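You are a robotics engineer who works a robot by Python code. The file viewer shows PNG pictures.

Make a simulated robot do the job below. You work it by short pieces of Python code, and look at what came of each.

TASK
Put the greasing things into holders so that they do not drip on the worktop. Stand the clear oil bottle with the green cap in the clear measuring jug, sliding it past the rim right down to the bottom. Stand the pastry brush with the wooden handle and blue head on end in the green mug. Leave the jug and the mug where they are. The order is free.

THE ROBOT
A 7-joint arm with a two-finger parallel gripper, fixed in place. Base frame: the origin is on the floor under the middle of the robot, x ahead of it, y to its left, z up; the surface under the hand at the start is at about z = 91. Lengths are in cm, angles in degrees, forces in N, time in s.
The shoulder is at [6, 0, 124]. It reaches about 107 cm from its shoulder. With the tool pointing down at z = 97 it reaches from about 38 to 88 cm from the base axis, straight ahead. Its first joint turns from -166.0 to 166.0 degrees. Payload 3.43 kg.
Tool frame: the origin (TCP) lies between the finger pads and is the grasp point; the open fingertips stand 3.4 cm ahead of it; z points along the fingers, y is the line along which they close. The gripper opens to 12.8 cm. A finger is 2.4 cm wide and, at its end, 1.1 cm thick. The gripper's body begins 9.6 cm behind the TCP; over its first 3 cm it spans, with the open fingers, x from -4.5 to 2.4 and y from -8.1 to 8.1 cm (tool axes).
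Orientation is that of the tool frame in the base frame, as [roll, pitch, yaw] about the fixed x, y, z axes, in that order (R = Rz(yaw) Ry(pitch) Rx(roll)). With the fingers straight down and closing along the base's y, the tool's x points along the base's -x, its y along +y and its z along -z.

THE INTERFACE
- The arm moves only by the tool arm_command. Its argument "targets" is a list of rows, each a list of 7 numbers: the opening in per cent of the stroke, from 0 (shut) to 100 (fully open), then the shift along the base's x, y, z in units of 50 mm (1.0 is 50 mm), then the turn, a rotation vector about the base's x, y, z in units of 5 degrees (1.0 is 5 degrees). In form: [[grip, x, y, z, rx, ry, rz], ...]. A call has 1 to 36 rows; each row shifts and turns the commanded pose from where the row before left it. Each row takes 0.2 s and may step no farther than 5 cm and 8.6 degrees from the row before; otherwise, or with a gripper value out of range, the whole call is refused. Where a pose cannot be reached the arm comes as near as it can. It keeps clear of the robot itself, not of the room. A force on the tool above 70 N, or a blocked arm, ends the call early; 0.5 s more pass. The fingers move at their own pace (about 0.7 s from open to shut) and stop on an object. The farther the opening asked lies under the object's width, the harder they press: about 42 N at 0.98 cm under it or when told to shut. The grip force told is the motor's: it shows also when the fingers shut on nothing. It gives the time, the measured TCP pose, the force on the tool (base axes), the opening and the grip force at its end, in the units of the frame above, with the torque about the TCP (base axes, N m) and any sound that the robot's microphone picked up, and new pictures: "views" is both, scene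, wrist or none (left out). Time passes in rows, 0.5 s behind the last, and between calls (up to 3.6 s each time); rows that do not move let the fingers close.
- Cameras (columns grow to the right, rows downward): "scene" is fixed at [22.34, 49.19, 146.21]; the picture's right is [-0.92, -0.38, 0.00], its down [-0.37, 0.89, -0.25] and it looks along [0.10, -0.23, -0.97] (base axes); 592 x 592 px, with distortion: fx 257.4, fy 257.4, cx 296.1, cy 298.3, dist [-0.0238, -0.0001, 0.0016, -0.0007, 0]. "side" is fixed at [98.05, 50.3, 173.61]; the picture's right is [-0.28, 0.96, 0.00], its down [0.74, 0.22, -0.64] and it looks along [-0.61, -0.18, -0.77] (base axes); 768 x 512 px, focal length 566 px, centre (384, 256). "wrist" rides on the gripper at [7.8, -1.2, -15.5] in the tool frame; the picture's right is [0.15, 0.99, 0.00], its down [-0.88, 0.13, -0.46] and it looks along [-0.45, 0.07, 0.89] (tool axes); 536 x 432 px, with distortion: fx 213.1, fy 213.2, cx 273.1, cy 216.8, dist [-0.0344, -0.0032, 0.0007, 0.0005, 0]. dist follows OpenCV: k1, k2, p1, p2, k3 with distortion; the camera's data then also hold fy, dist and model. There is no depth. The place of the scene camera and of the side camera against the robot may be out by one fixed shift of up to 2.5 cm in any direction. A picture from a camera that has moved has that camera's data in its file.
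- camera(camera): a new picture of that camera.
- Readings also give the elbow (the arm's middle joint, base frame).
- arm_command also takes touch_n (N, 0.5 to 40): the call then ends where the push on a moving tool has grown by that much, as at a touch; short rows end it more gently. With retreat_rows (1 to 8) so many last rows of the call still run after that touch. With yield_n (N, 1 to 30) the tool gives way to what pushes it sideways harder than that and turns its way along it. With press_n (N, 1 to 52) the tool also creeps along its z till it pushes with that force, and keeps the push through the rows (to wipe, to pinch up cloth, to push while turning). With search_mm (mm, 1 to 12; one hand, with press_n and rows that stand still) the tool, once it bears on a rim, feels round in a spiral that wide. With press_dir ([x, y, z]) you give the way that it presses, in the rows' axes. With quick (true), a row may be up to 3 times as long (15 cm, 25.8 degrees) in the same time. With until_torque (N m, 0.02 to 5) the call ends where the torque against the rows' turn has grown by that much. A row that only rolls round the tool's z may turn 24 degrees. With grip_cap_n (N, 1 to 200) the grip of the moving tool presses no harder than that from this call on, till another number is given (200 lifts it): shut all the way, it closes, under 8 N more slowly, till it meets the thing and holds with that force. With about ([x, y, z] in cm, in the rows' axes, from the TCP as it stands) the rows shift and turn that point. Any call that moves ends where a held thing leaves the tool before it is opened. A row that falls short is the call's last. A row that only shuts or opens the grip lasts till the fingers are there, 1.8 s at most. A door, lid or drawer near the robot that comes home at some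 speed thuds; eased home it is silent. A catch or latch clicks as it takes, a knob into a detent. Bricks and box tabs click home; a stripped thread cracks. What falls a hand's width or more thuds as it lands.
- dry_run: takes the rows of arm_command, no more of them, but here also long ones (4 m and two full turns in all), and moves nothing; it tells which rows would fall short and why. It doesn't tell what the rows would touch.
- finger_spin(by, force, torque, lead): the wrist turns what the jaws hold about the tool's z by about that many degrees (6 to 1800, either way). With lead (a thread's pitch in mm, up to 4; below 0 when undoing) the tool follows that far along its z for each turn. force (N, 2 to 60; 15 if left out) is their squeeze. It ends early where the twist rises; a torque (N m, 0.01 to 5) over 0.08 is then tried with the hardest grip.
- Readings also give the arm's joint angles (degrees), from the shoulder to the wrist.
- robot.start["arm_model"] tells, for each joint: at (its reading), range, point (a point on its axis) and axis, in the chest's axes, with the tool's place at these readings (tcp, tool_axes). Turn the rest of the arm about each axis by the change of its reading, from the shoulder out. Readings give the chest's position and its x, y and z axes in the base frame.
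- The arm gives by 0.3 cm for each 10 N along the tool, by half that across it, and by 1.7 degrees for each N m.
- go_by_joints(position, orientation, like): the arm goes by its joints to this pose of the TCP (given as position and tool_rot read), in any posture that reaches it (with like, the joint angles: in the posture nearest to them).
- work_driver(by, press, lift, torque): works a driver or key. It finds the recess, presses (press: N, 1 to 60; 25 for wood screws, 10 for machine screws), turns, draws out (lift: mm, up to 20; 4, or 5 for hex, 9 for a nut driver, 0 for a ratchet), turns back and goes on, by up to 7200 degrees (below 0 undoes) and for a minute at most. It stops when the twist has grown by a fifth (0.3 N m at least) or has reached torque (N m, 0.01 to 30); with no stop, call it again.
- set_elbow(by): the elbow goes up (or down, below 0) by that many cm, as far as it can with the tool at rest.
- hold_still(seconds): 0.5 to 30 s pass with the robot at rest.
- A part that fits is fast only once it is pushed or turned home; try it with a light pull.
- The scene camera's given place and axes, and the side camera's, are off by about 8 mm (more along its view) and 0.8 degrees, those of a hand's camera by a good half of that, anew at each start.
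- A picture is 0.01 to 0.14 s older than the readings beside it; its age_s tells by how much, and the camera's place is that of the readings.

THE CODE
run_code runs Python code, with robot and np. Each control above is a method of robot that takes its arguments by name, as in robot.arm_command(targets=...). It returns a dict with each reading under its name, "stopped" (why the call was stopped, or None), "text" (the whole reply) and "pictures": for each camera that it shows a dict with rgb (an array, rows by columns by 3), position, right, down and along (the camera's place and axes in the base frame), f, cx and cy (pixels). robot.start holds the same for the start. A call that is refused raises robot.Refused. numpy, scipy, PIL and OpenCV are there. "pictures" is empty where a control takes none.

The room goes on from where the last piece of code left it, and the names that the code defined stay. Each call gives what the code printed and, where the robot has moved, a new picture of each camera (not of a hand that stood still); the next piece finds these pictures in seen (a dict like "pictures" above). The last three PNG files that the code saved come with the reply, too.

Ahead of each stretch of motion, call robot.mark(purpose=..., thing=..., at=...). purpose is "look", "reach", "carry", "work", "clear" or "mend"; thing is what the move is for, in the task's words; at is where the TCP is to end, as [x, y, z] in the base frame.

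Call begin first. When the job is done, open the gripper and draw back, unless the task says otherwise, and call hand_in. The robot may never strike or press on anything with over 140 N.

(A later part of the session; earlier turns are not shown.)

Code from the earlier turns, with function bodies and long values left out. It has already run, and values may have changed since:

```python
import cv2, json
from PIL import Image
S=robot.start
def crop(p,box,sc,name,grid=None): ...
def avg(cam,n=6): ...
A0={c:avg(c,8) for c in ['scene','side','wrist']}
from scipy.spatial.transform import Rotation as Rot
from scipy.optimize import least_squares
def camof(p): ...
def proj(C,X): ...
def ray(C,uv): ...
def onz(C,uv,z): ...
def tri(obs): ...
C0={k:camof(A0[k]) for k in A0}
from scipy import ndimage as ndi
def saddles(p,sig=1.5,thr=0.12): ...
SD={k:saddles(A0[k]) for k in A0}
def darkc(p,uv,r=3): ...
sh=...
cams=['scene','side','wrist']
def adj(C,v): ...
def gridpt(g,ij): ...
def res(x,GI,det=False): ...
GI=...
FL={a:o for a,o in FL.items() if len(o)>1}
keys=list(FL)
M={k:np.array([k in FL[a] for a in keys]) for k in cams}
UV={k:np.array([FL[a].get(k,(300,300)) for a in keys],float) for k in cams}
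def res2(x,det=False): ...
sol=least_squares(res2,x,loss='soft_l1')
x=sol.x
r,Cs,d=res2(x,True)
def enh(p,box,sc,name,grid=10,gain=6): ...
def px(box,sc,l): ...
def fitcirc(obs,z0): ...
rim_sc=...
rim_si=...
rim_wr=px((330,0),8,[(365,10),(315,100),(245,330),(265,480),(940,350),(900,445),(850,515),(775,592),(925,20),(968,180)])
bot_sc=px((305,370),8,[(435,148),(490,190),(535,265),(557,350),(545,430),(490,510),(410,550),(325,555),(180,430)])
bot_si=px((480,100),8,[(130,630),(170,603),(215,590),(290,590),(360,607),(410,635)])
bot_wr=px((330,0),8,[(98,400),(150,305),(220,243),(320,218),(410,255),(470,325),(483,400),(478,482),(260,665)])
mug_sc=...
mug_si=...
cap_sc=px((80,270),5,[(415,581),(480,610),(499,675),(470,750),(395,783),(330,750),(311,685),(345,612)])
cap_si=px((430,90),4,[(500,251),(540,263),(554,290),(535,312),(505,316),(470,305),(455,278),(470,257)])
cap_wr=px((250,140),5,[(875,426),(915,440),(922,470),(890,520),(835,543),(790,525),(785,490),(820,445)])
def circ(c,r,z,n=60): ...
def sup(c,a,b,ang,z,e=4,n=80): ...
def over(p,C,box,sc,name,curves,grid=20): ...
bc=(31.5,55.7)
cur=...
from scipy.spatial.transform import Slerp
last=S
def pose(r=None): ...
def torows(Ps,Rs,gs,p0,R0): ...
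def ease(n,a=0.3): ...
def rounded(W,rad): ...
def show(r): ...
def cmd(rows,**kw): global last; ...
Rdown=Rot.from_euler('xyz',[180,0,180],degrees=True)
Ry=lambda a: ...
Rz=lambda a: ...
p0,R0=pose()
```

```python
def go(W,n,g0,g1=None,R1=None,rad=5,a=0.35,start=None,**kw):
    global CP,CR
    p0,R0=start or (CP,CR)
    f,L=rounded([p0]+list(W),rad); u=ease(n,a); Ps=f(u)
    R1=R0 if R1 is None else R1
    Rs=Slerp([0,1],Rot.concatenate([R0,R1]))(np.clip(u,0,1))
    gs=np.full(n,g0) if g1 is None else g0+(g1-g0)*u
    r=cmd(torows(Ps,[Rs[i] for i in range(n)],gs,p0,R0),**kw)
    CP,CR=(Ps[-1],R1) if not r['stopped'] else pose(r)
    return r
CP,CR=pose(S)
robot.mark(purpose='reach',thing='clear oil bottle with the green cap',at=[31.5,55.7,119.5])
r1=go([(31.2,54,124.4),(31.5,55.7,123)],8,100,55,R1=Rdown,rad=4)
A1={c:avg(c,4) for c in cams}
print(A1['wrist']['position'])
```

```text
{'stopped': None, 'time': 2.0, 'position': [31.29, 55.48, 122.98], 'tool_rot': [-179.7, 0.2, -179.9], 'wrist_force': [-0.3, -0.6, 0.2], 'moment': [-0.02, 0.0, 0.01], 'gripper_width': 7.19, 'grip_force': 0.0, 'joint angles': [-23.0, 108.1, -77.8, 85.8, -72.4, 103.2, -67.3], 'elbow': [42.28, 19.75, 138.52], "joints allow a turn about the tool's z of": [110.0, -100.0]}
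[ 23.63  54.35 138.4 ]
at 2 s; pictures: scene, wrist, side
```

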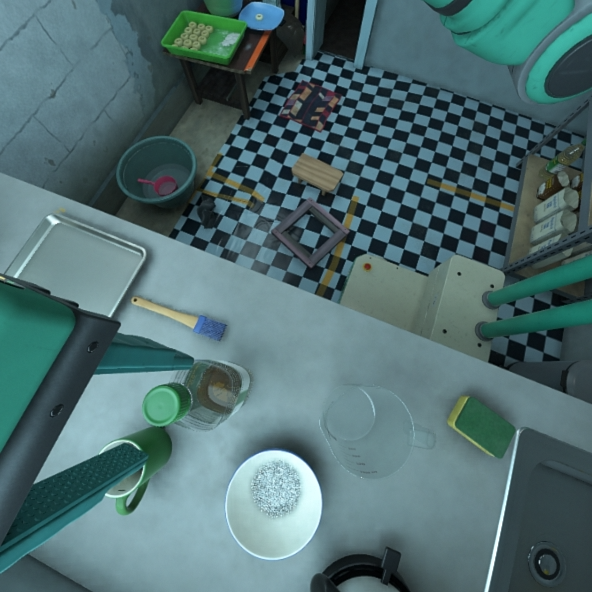

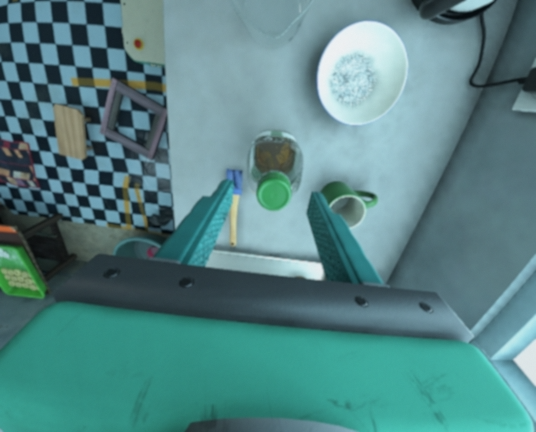

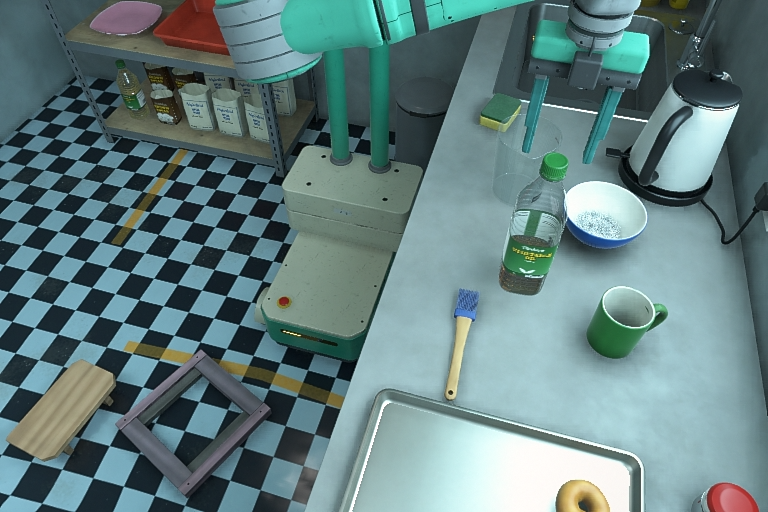

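```python
# wrist correction expressed in the camera's own frame
dRw=Cs['wrist']['R']@C0['wrist']['R'].T; dcw=C0['wrist']['R']@(Cs['wrist']['c']-C0['wrist']['c'])
def wcam(p):
    C=camof(p); C['c']=C['c']+C['R'].T@dcw; C['R']=dRw@C['R']; return C
_p,_R=pose(S); Rct=C0['wrist']['R']@_R.as_matrix(); ct=_R.inv().apply(C0['wrist']['c']-_p)
def toolfrom(p):
    C=camof(p); R=Rot.from_matrix(C['R'].T@Rct); return C['c']-R.apply(ct),R
W1=wcam(A1['wrist']); tp,tR=toolfrom(A1['wrist']); print(tp,tR.as_euler('xyz',degrees=True))
print(robot.camera(camera='side')['text'])
def fingers(tp,tR,w):
    return [tp+tR.apply([[1.15,s*w/2,-3],[1.15,s*w/2,3.4],[-1.15,s*w/2,3.4],[-1.15,s*w/2,-3]]) for s in(-1,1)]
cur=[circ((31.52,55.71),1.72,118.41),circ((40.12,71.5),3.78,100.34),circ((9.15,51.87),5.87,105.44),circ((9.02,51.83),4.65,91.32),d['hole'][None],d['tip1'][None],d['tip2'][None]]+fingers(tp,tR,7.19)
over(A1['wrist'],W1,(190,110,390,270),6,'a.png',cur)
over(A1['side'],Cs['side'],(490,90,630,210),7,'b.png',cur)
over(A1['scene'],Cs['scene'],(80,320,260,520),5,'c.png',cur)
```

```text
[ 31.44  55.54 122.95] [-179.6     0.04  179.99]
taken
at 2 s; pictures: a.png, b.png, c.png
```

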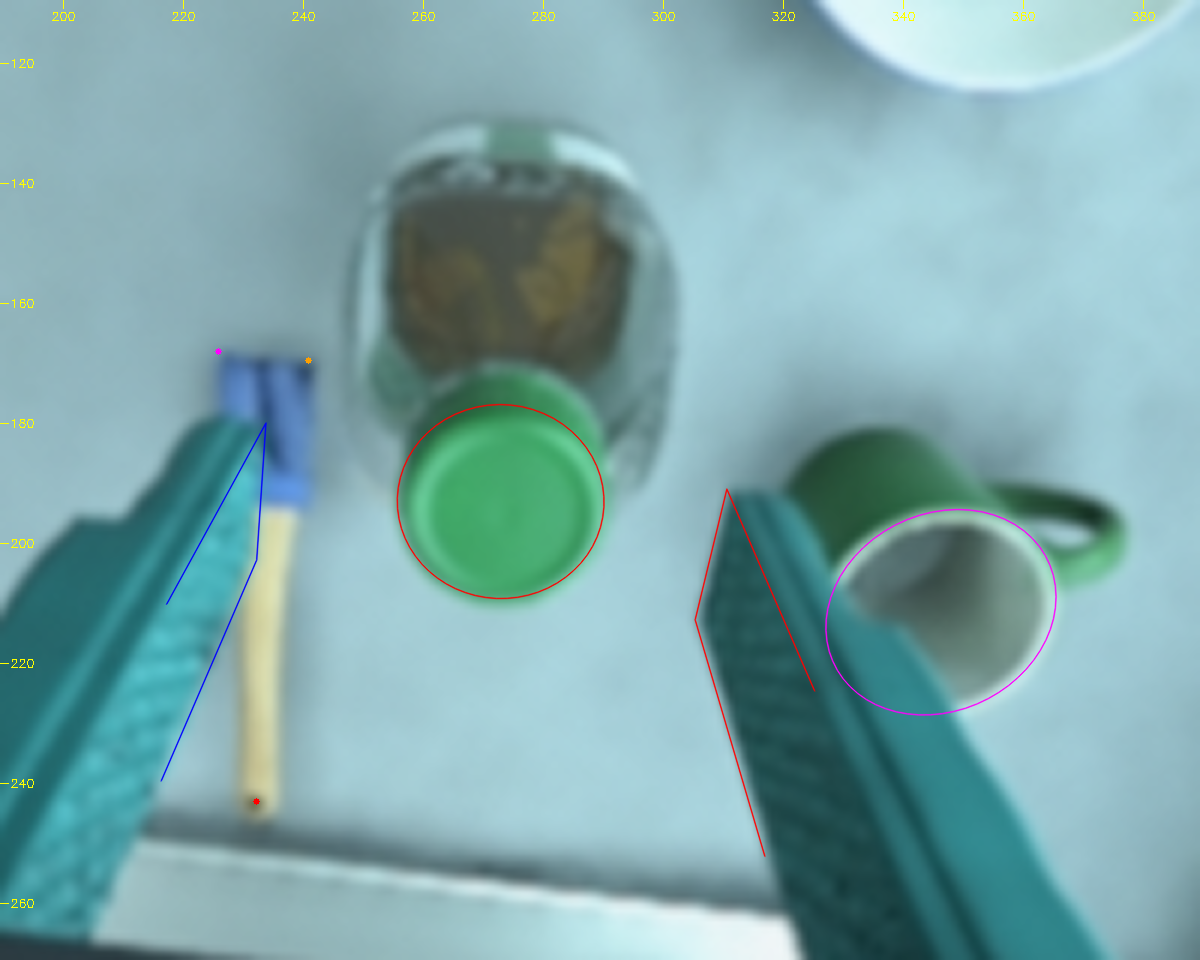

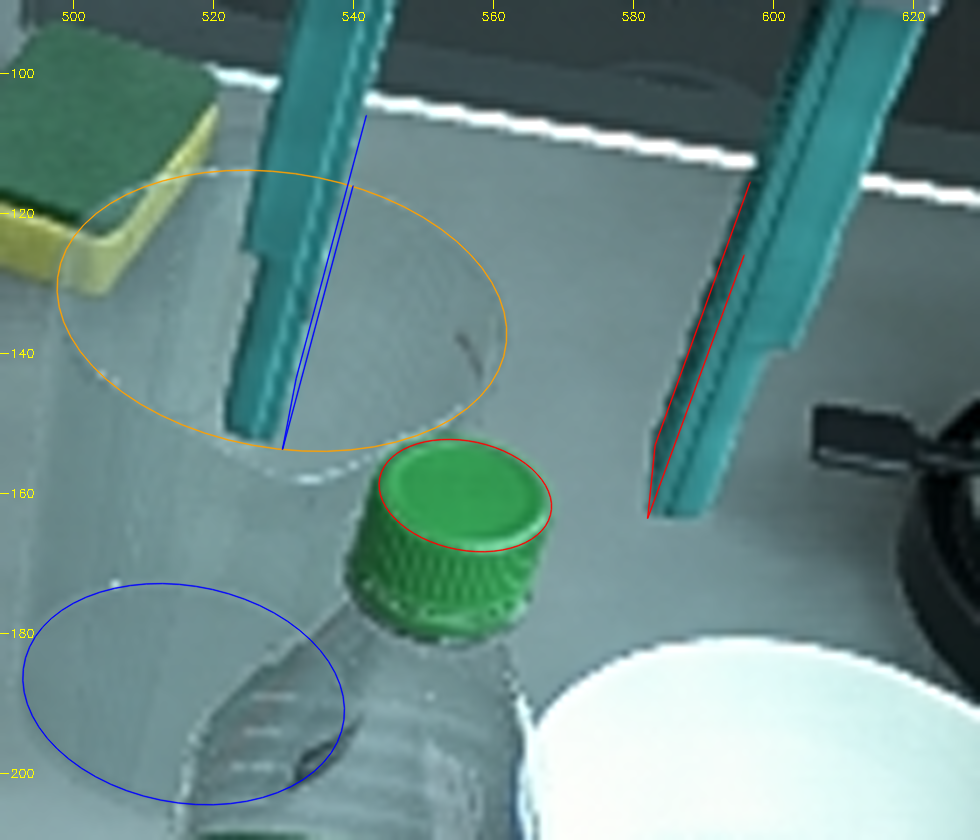

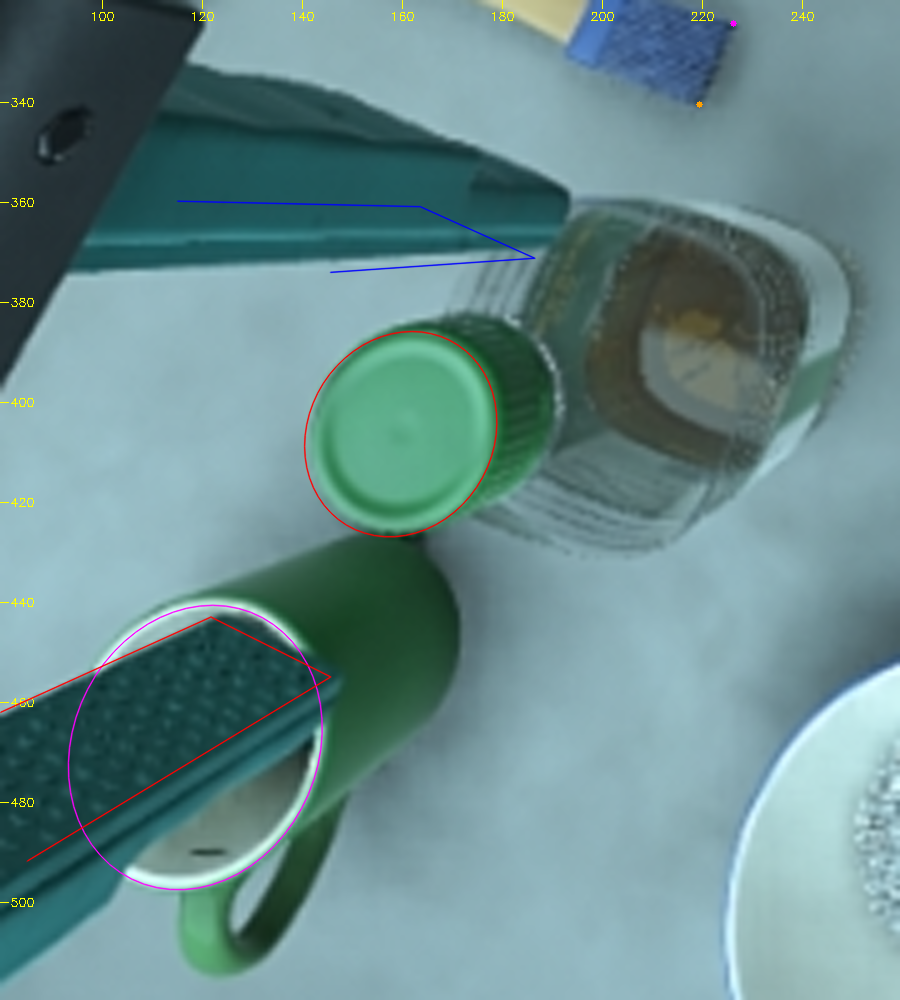

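```python
robot.mark(purpose='reach',thing='clear oil bottle with the green cap',at=[31.65,55.8,119.55])
tgt=np.array([31.68,55.82,119.55]); u=ease(4,0.45)
Ps=[CP+(tgt-CP)*k for k in u]+[tgt]*3
gs=[55,52,46,40]+[18]*3
r2=cmd(torows(Ps,[Rdown]*7,gs,CP,CR),grip_cap_n=35); CP=tgt
A2={c:avg(c,3) for c in cams}
tp,tR=toolfrom(A2['wrist']); print(tp,tR.as_euler('xyz',degrees=True))
cur=[circ((31.52,55.71),1.72,118.41)]+[sup(bc,3.9,3.9,0,z,3) for z in(92,97,104)]
over(A2['wrist'],wcam(A2['wrist']),(210,110,340,250),6,'a.png',cur)
over(A2['side'],Cs['side'],(480,120,600,310),5,'b.png',cur)
```

```text
{'stopped': None, 'time': 4.2, 'position': [31.65, 55.51, 119.4], 'tool_rot': [179.8, 0.0, -179.9], 'wrist_force': [-0.5, 0.1, 0.4], 'mean force': [0.0, 0.55, 0.76], 'moment': [0.04, 0.04, 0.0], 'gripper_width': 3.56, 'grip_force': 31.4, 'joint angles': [-22.0, 105.6, -79.4, 88.7, -74.4, 100.4, -66.4], 'elbow': [43.41, 19.33, 136.51], "joints allow a turn about the tool's z of": [140.0, -100.0]}
[ 31.72  55.65 119.56] [179.82  -0.01 180.  ]
at 4 s; pictures: scene, wrist, side, a.png, b.png
```

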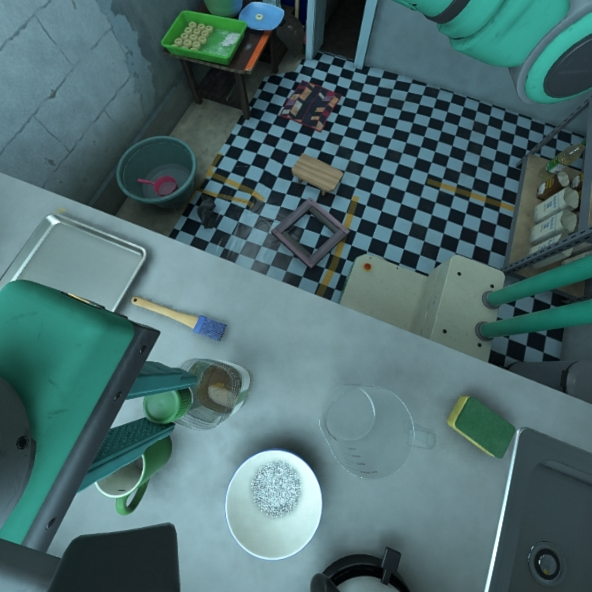

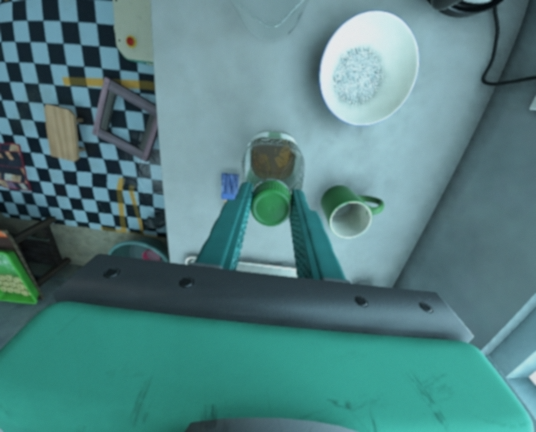

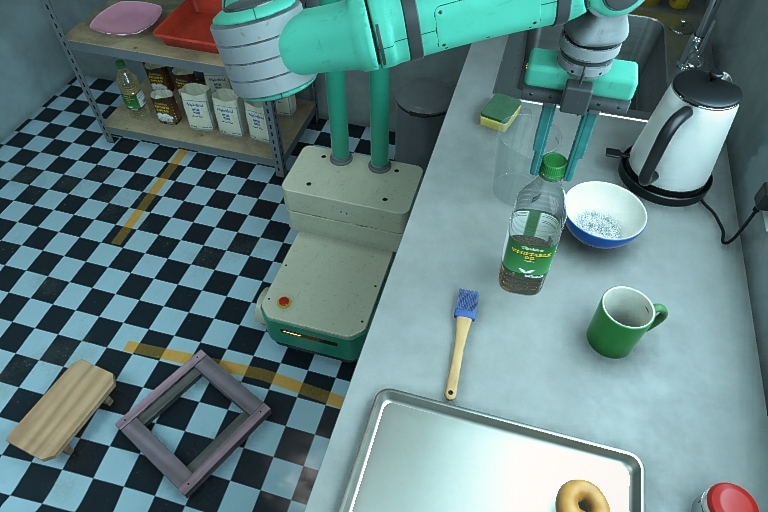

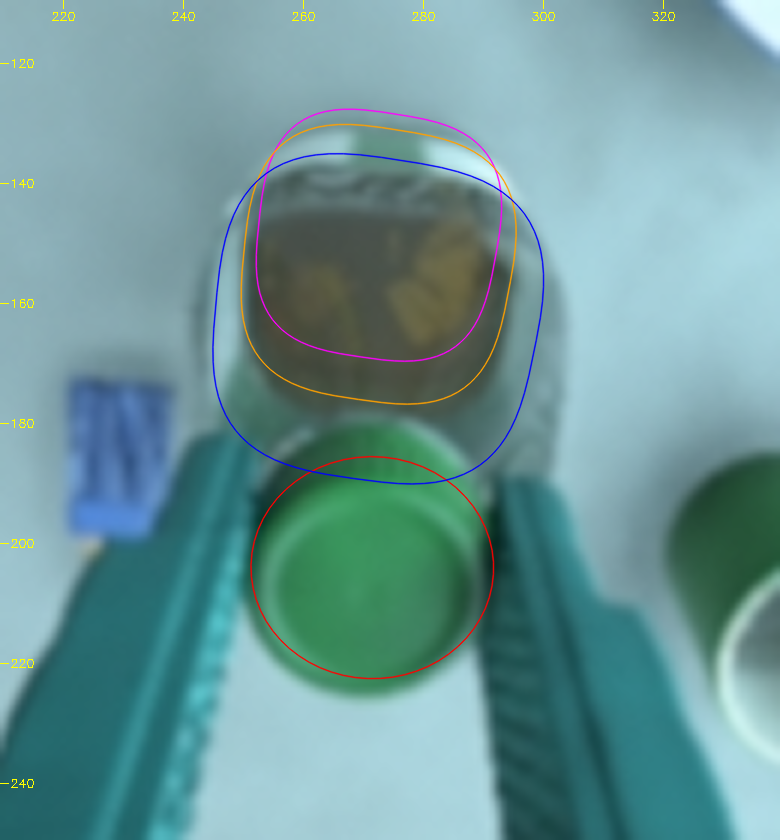

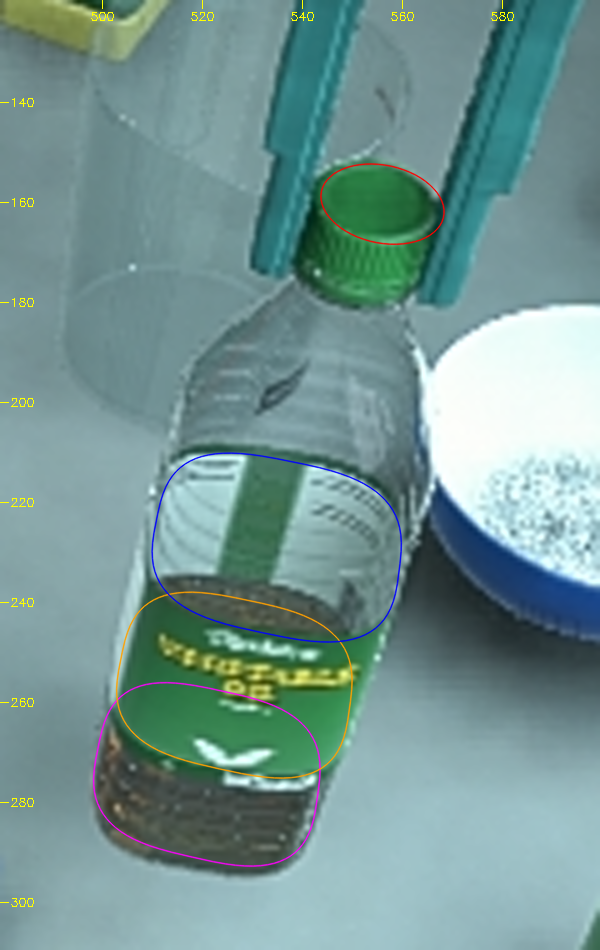

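```python
robot.mark(purpose='carry',thing='clear oil bottle with the green cap',at=[9.15,51.85,119.9])
r3=go([(31.5,55.7,137.3),(9.15,51.85,137.3),(9.15,51.85,135.2)],18,18,R1=Rdown,rad=[9,2],a=0.3)
A3={c:avg(c,4) for c in cams}
tp,tR=toolfrom(A3['wrist']); print(tp,tR.as_euler('xyz',degrees=True))
dz=tp[2]-119.56
cur=[circ((9.15,51.87),5.87,105.44),circ((9.02,51.83),4.65,91.32)]+[sup((9.1,51.85),3.85,3.9,0,z+dz,3) for z in(92,104)]
over(A3['wrist'],wcam(A3['wrist']),(210,90,340,250),6,'a.png',cur)
over(A3['side'],Cs['side'],(470,0,610,220),5,'b.png',cur)
over(A3['scene'],Cs['scene'],(300,350,520,560),5,'c.png',cur)
```

```text
{'stopped': None, 'time': 8.2, 'position': [8.93, 51.66, 135.2], 'tool_rot': [179.9, 0.0, -179.9], 'wrist_force': [-0.4, -0.8, -2.7], 'moment': [0.0, 0.03, -0.01], 'gripper_width': 3.56, 'grip_force': 32.1, 'joint angles': [-37.3, 117.4, -66.9, 91.2, -60.4, 109.7, -40.5], 'elbow': [34.07, 26.2, 145.49], "joints allow a turn about the tool's z of": [0.0, -130.0]}
[  9.03  51.88 135.25] [179.93  -0.02 179.95]
at 8 s; pictures: scene, wrist, side, a.png, b.png, c.png
```

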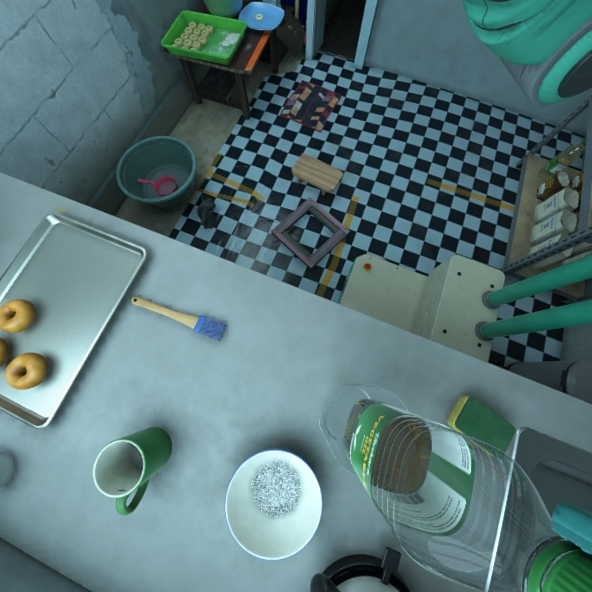

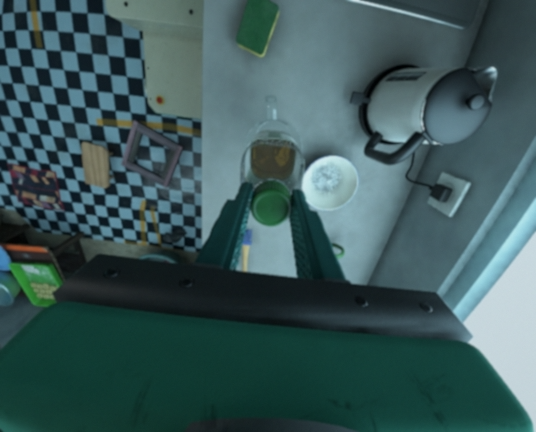

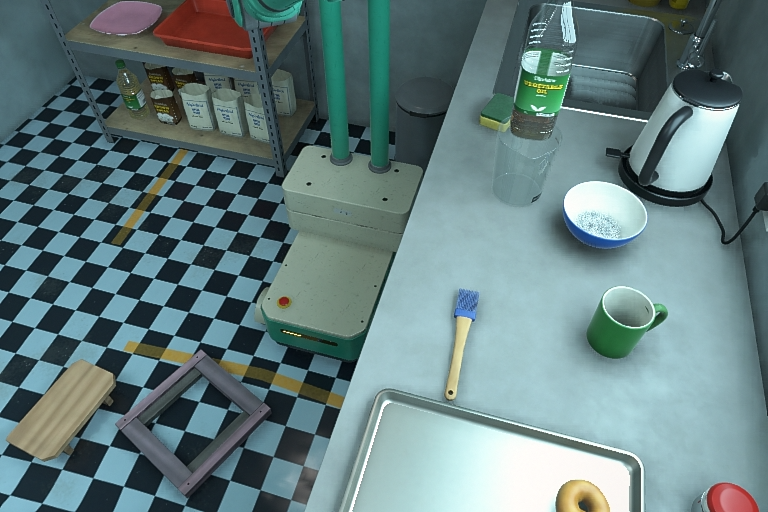

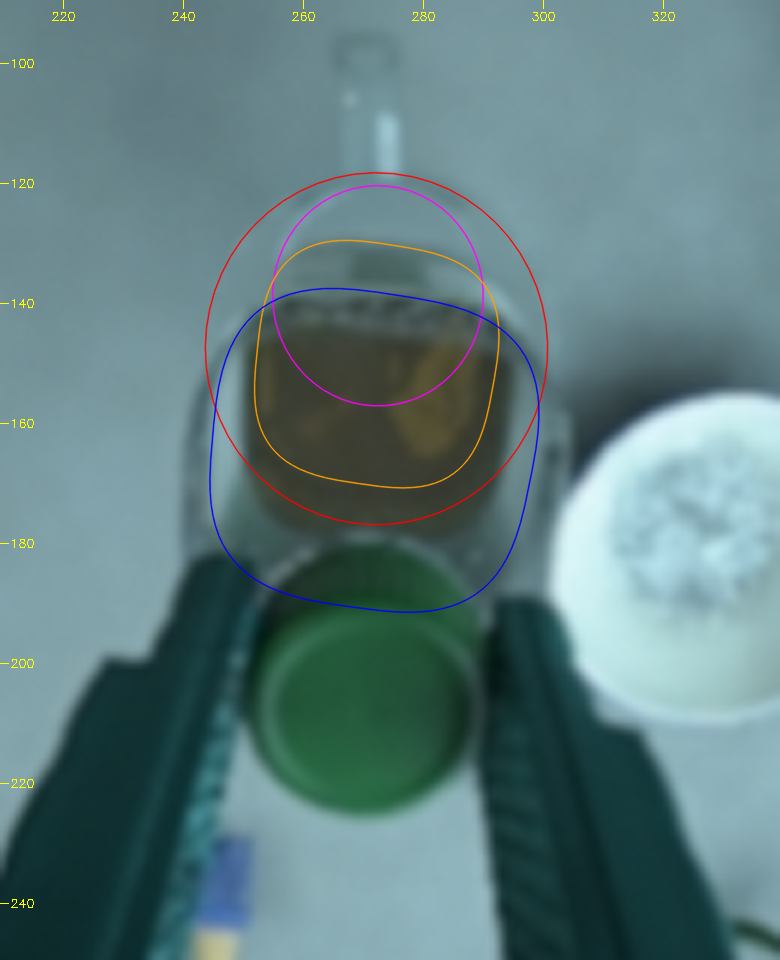

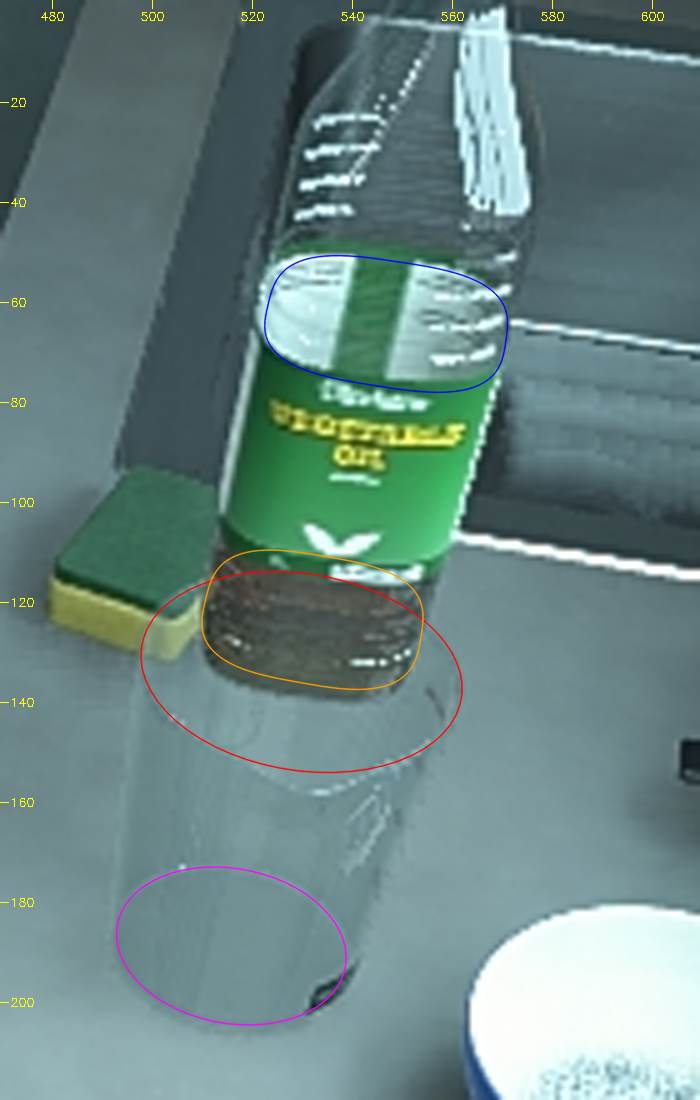

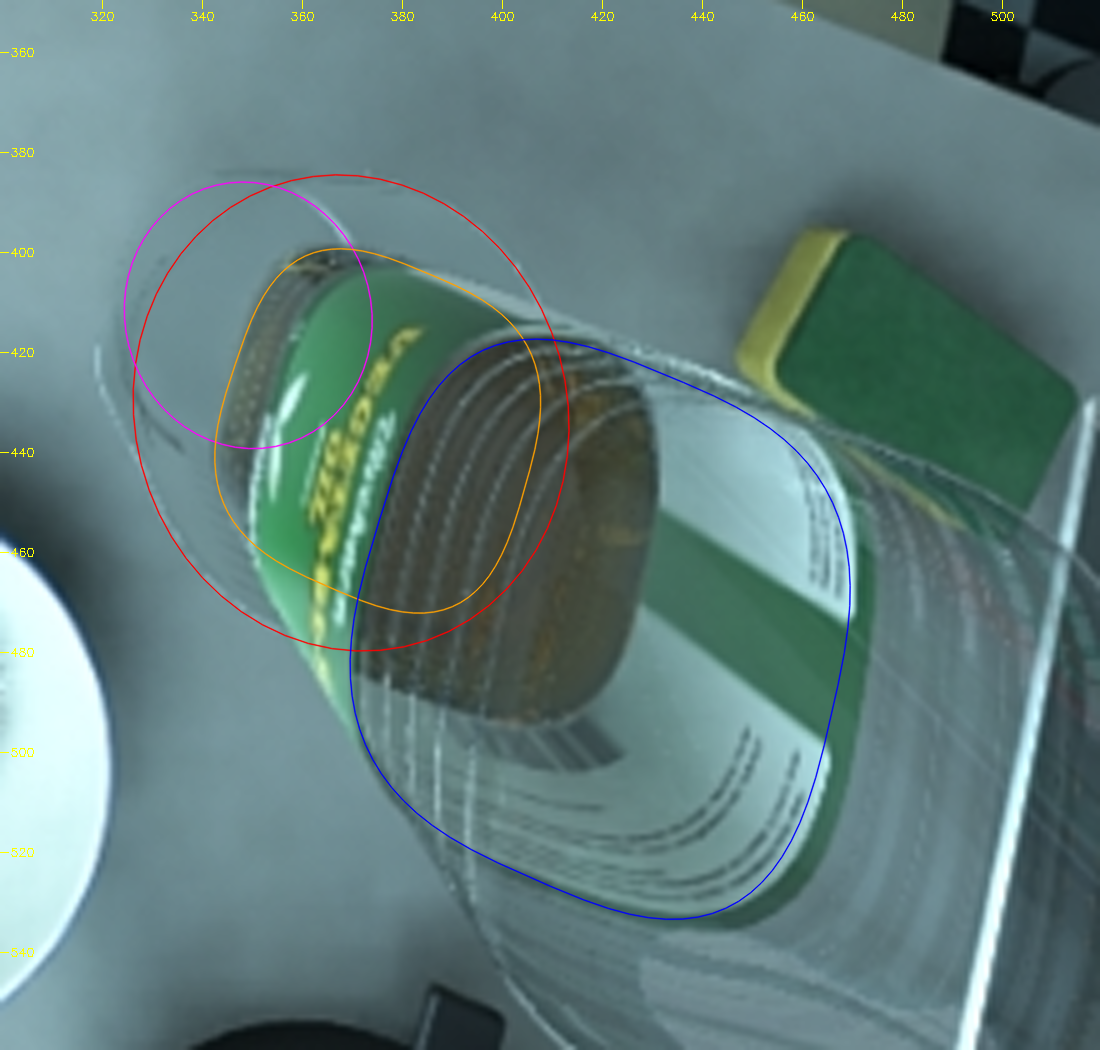

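```python
robot.mark(purpose='carry',thing='clear oil bottle with the green cap',at=[9.3,51.85,119.8])
r4=go([(9.3,51.85,122.3)],10,18,R1=Rdown,a=0.35)
f=np.array(r4['wrist_force'])
if not r4['stopped'] and f[2]<-1.2 and np.linalg.norm(r4['moment'])<0.2:
    r5=cmd([[18,0,0,-0.3/5,0,0,0]]*6+[[18,0,0,-0.15/5,0,0,0]]*8,touch_n=3.5)
A5={c:avg(c,4) for c in cams}
tp,tR=toolfrom(A5['wrist']); print(tp,tR.as_euler('xyz',degrees=True))
dz=tp[2]-119.56
cur=[circ((9.15,51.87),5.87,105.44),circ((9.02,51.83),4.65,91.32)]
over(A5['side'],Cs['side'],(470,30,610,220),5,'b.png',cur)
over(A5['scene'],Cs['scene'],(300,350,520,560),5,'c.png',cur)
```

```text
{'stopped': None, 'time': 10.6, 'position': [9.6, 51.65, 122.22], 'tool_rot': [179.8, -0.1, -179.9], 'wrist_force': [-0.8, -0.4, -3.1], 'moment': [0.01, 0.01, -0.02], 'gripper_width': 3.56, 'grip_force': 32.0, 'joint angles': [-34.2, 108.6, -73.6, 104.6, -67.7, 100.1, -36.5], 'elbow': [37.83, 26.52, 138.89], "joints allow a turn about the tool's z of": [70.0, -140.0]}
{'stopped': "stopped in row 12: the force on the tool changed by as much as was asked; the commanded pose now lies on the row's line, as far along as the tool got", 'time': 13.5, 'position': [9.23, 51.71, 119.83], 'tool_rot': [179.8, 0.0, -179.9], 'wrist_force': [0.1, -0.2, -2.4], 'moment': [0.0, 0.06, -0.01], 'gripper_width': 3.56, 'grip_force': 31.8, 'joint angles': [-34.2, 107.1, -75.3, 106.3, -69.3, 98.5, -35.8], 'elbow': [37.79, 26.29, 137.81], "joints allow a turn about the tool's z of": [80.0, -140.0], 'stopped in row 12': "the force on the tool changed by as much as was asked; the commanded pose now lies on the row's line, as far along as the tool got"}
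[  9.36  51.83 119.95] [179.91  -0.07 179.91]
at 13 s; pictures: scene, wrist, side, b.png, c.png
```

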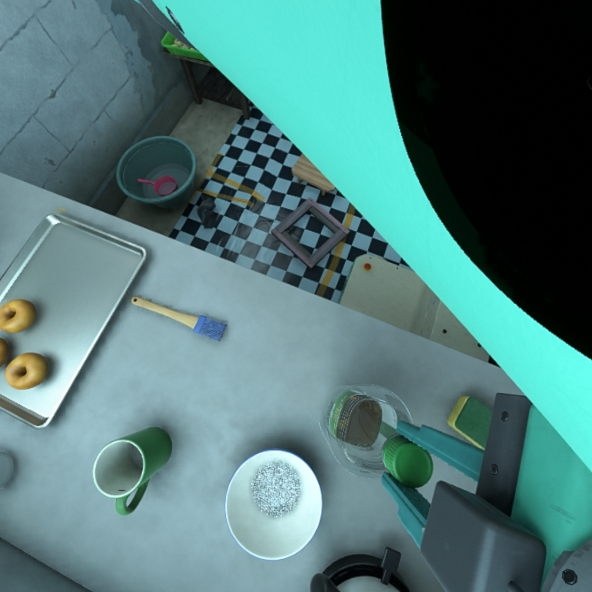

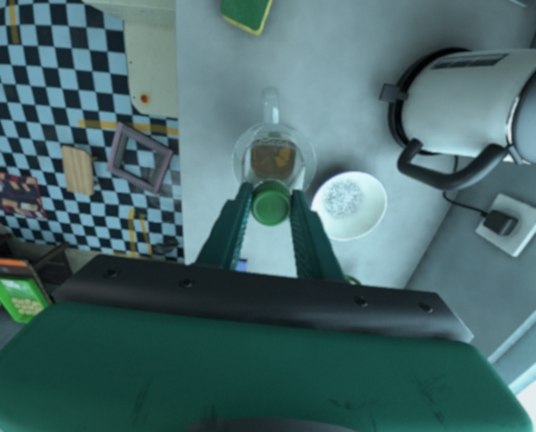

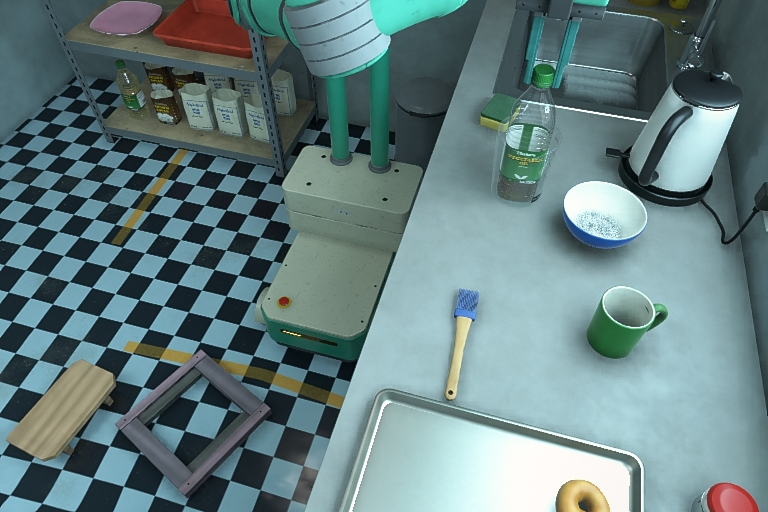

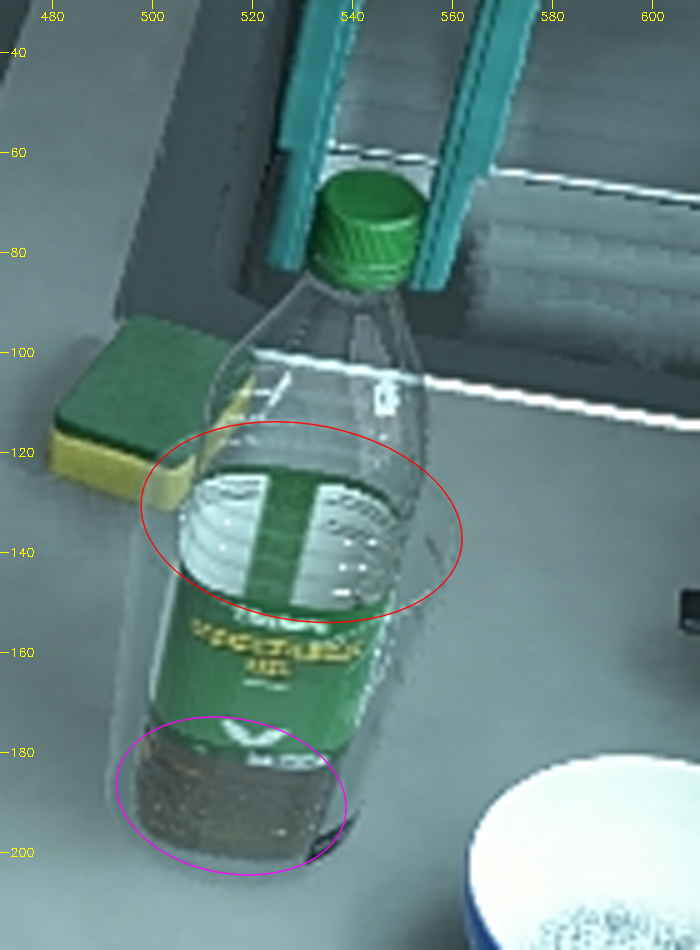

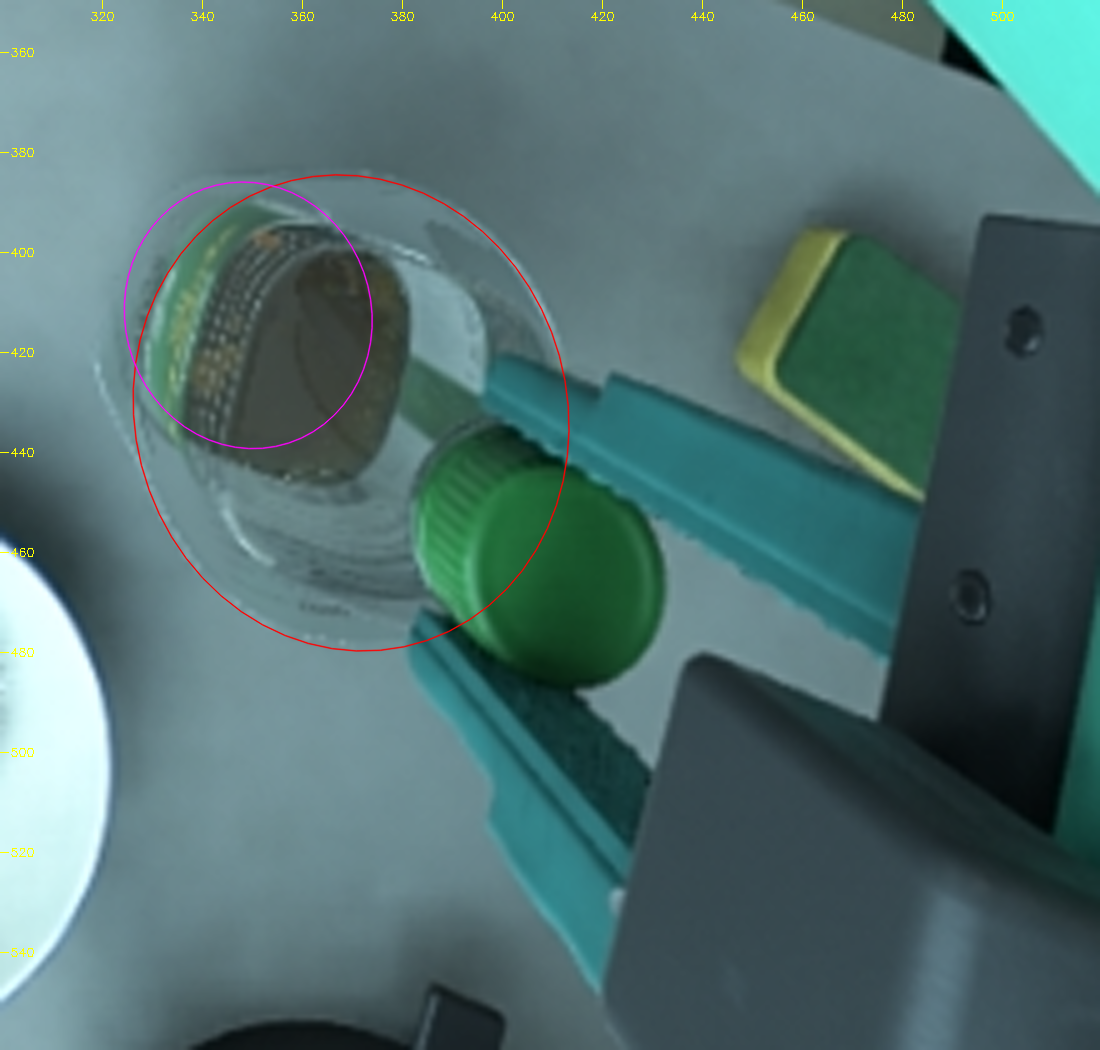

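```python
def ortho(p,C,z,xr,yr,s=40):
    xs=np.arange(xr[0],xr[1],1/s); ys=np.arange(yr[1],yr[0],-1/s); X,Y=np.meshgrid(xs,ys)
    uv=proj(C,np.c_[X.ravel(),Y.ravel(),np.full(X.size,z)]).astype(np.float32).reshape(*X.shape,2)
    im=cv2.remap(p['rgb'],uv[...,0],uv[...,1],cv2.INTER_CUBIC)
    for xx in range(int(np.ceil(xr[0])),int(xr[1]),2): cv2.putText(im,str(xx),(int((xx-xr[0])*s)-8,22),0,0.4,(255,255,0),1); cv2.line(im,(int((xx-xr[0])*s),0),(int((xx-xr[0])*s),8),(255,255,0),1)
    for yy in range(int(np.ceil(yr[0])),int(yr[1])): cv2.putText(im,str(yy),(10,int((yr[1]-yy)*s)+4),0,0.4,(255,255,0),1); cv2.line(im,(0,int((yr[1]-yy)*s)),(8,int((yr[1]-yy)*s)),(255,255,0),1)
    return im
ims=[ortho(p,C,91.7,(35,62),(44,51.5)) for p,C in((A0['scene'],Cs['scene']),(A0['side'],Cs['side']),(A0['wrist'],Cs['wrist']),(A1['wrist'],W1))]
Image.fromarray(np.vstack(ims)).save('a.png')
CP=np.array([9.3,51.85,119.93]); CR=Rdown
Rg=Rz(2.7)*Ry(25)*Rdown
for yaw in(25,45,60):
    Rp=Rz(yaw)*Ry(25-76)*Rdown
    Ps=[(9.3,51.85,125),(30,50,119),(53.4,48.1,98.5),(51.7,48,94.7),(51,49,106),(39,69,118),(39,69,107),(35,65,113)]
    Rs=[Rdown,Ry(10)*Rdown]+[Rg]*3+[Rp]*3
    print(yaw,robot.dry_run(targets=torows(Ps,Rs,[50]*8,CP,CR))['text'])
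```

```text
25 every row is in reach
45 every row is in reach
60 every row is in reach
at 13 s; pictures: scene, wrist, side, a.png
```

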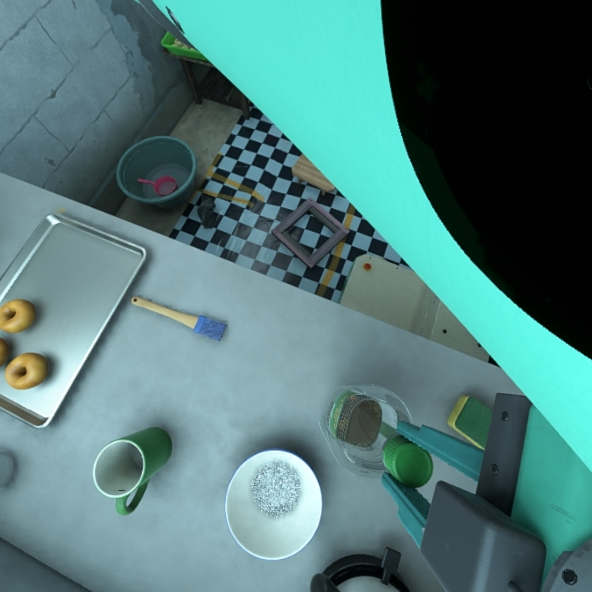

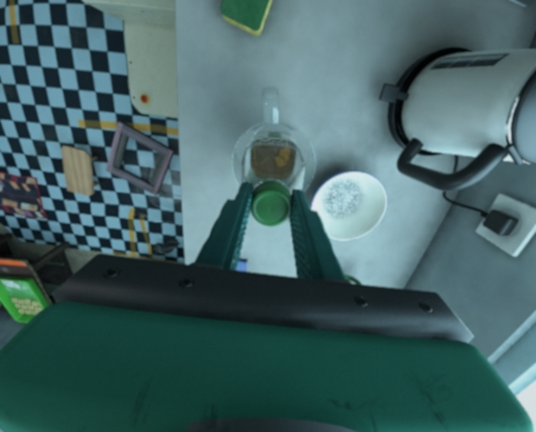

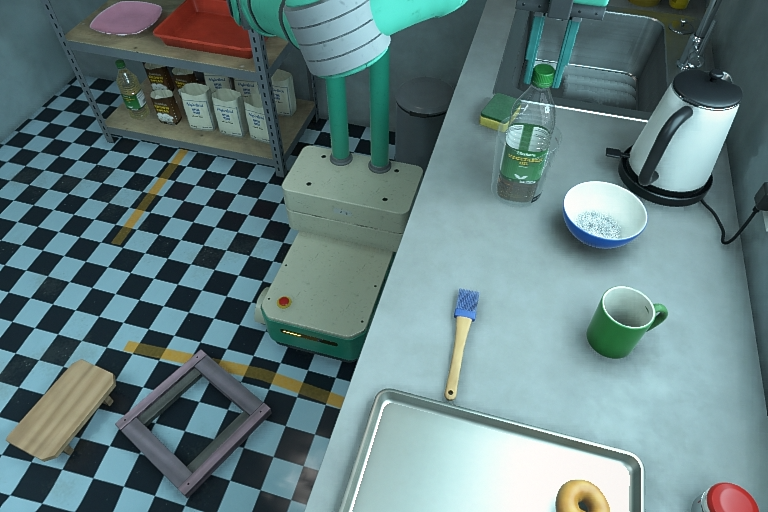

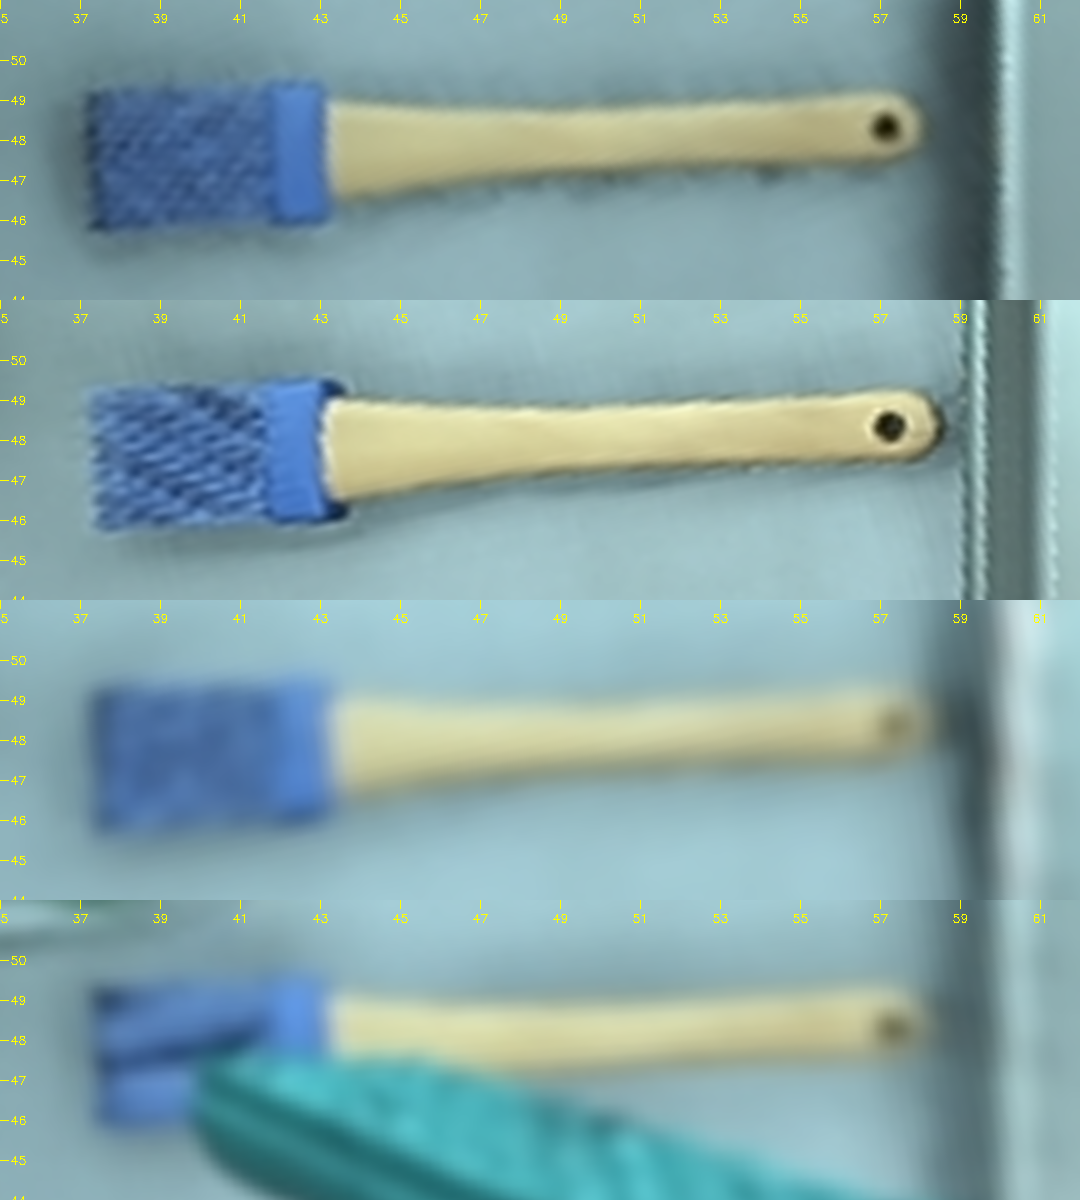

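```python
robot.mark(purpose='clear',thing='clear oil bottle with the green cap',at=[10.3,51.85,124.2])
p=CP+[0,0,-0.1]
Ps=[p,p,p]+[p+np.array([1.0*k**3,0,4.4*k]) for k in ease(4,0.45)]
r6=cmd(torows(Ps,[Rdown]*7,[18,40,52,52,52,52,52],CP,CR)); CP=Ps[-1]
if not r6['stopped'] and abs(r6['wrist_force'][2])<1.5:
    Rg=Rz(2.4)*Ry(25)*Rdown
    G=np.array([51.7,48.1,94.7]); pre=G-4*Rg.apply([0,0,1])
    robot.mark(purpose='reach',thing='pastry brush with the wooden handle and blue head',at=[float(v) for v in G])
    r7=go([(20,51,124.2),G-11*Rg.apply([0,0,1]),pre],18,52,36,R1=Rg,rad=[9,6.5],a=0.3)
A7={c:avg(c,4) for c in cams}
tp,tR=toolfrom(A7['wrist']); print(CP,tp,tR.as_euler('xyz',degrees=True))
W7=wcam(A7['wrist'])
cur=[np.array([[37.3,47.5,91.7],[57.2,48.33,91.7]]),d['hole'][None],d['tip1'][None],d['tip2'][None]]+fingers(tp,tR,last['gripper_width'])
over(A7['wrist'],W7,(180,20,380,280),4,'a.png',cur)
over(A7['side'],Cs['side'],(400,260,520,420),6,'b.png',cur)
over(A7['scene'],Cs['scene'],(80,250,240,360),6,'c.png',cur)
```

```text
{'stopped': None, 'time': 15.5, 'position': [10.27, 51.83, 124.18], 'tool_rot': [179.8, -0.1, -179.9], 'wrist_force': [-0.1, -0.1, -0.5], 'moment': [-0.04, 0.0, 0.02], 'gripper_width': 6.65, 'grip_force': 0.0, 'joint angles': [-33.7, 109.8, -72.5, 102.7, -66.5, 101.5, -38.1], 'elbow': [37.76, 25.95, 139.83], "joints allow a turn about the tool's z of": [60.0, -130.0]}
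{'stopped': None, 'time': 19.4, 'position': [53.45, 48.1, 98.55], 'tool_rot': [-179.8, -24.8, -177.6], 'wrist_force': [-0.3, 0.3, -0.4], 'moment': [0.03, 0.0, 0.05], 'gripper_width': 4.65, 'grip_force': 0.2, 'joint angles': [-12.8, 85.2, -85.3, 58.0, -73.3, 100.5, -109.4], 'elbow': [47.22, 13.43, 120.71], "joints allow a turn about the tool's z of": [300.0, -60.0]}
[53.39 48.17 98.33] [53.57 48.05 98.42] [-179.66  -24.86 -177.69]
at 19 s; pictures: scene, wrist, side, a.png, b.png, c.png
```

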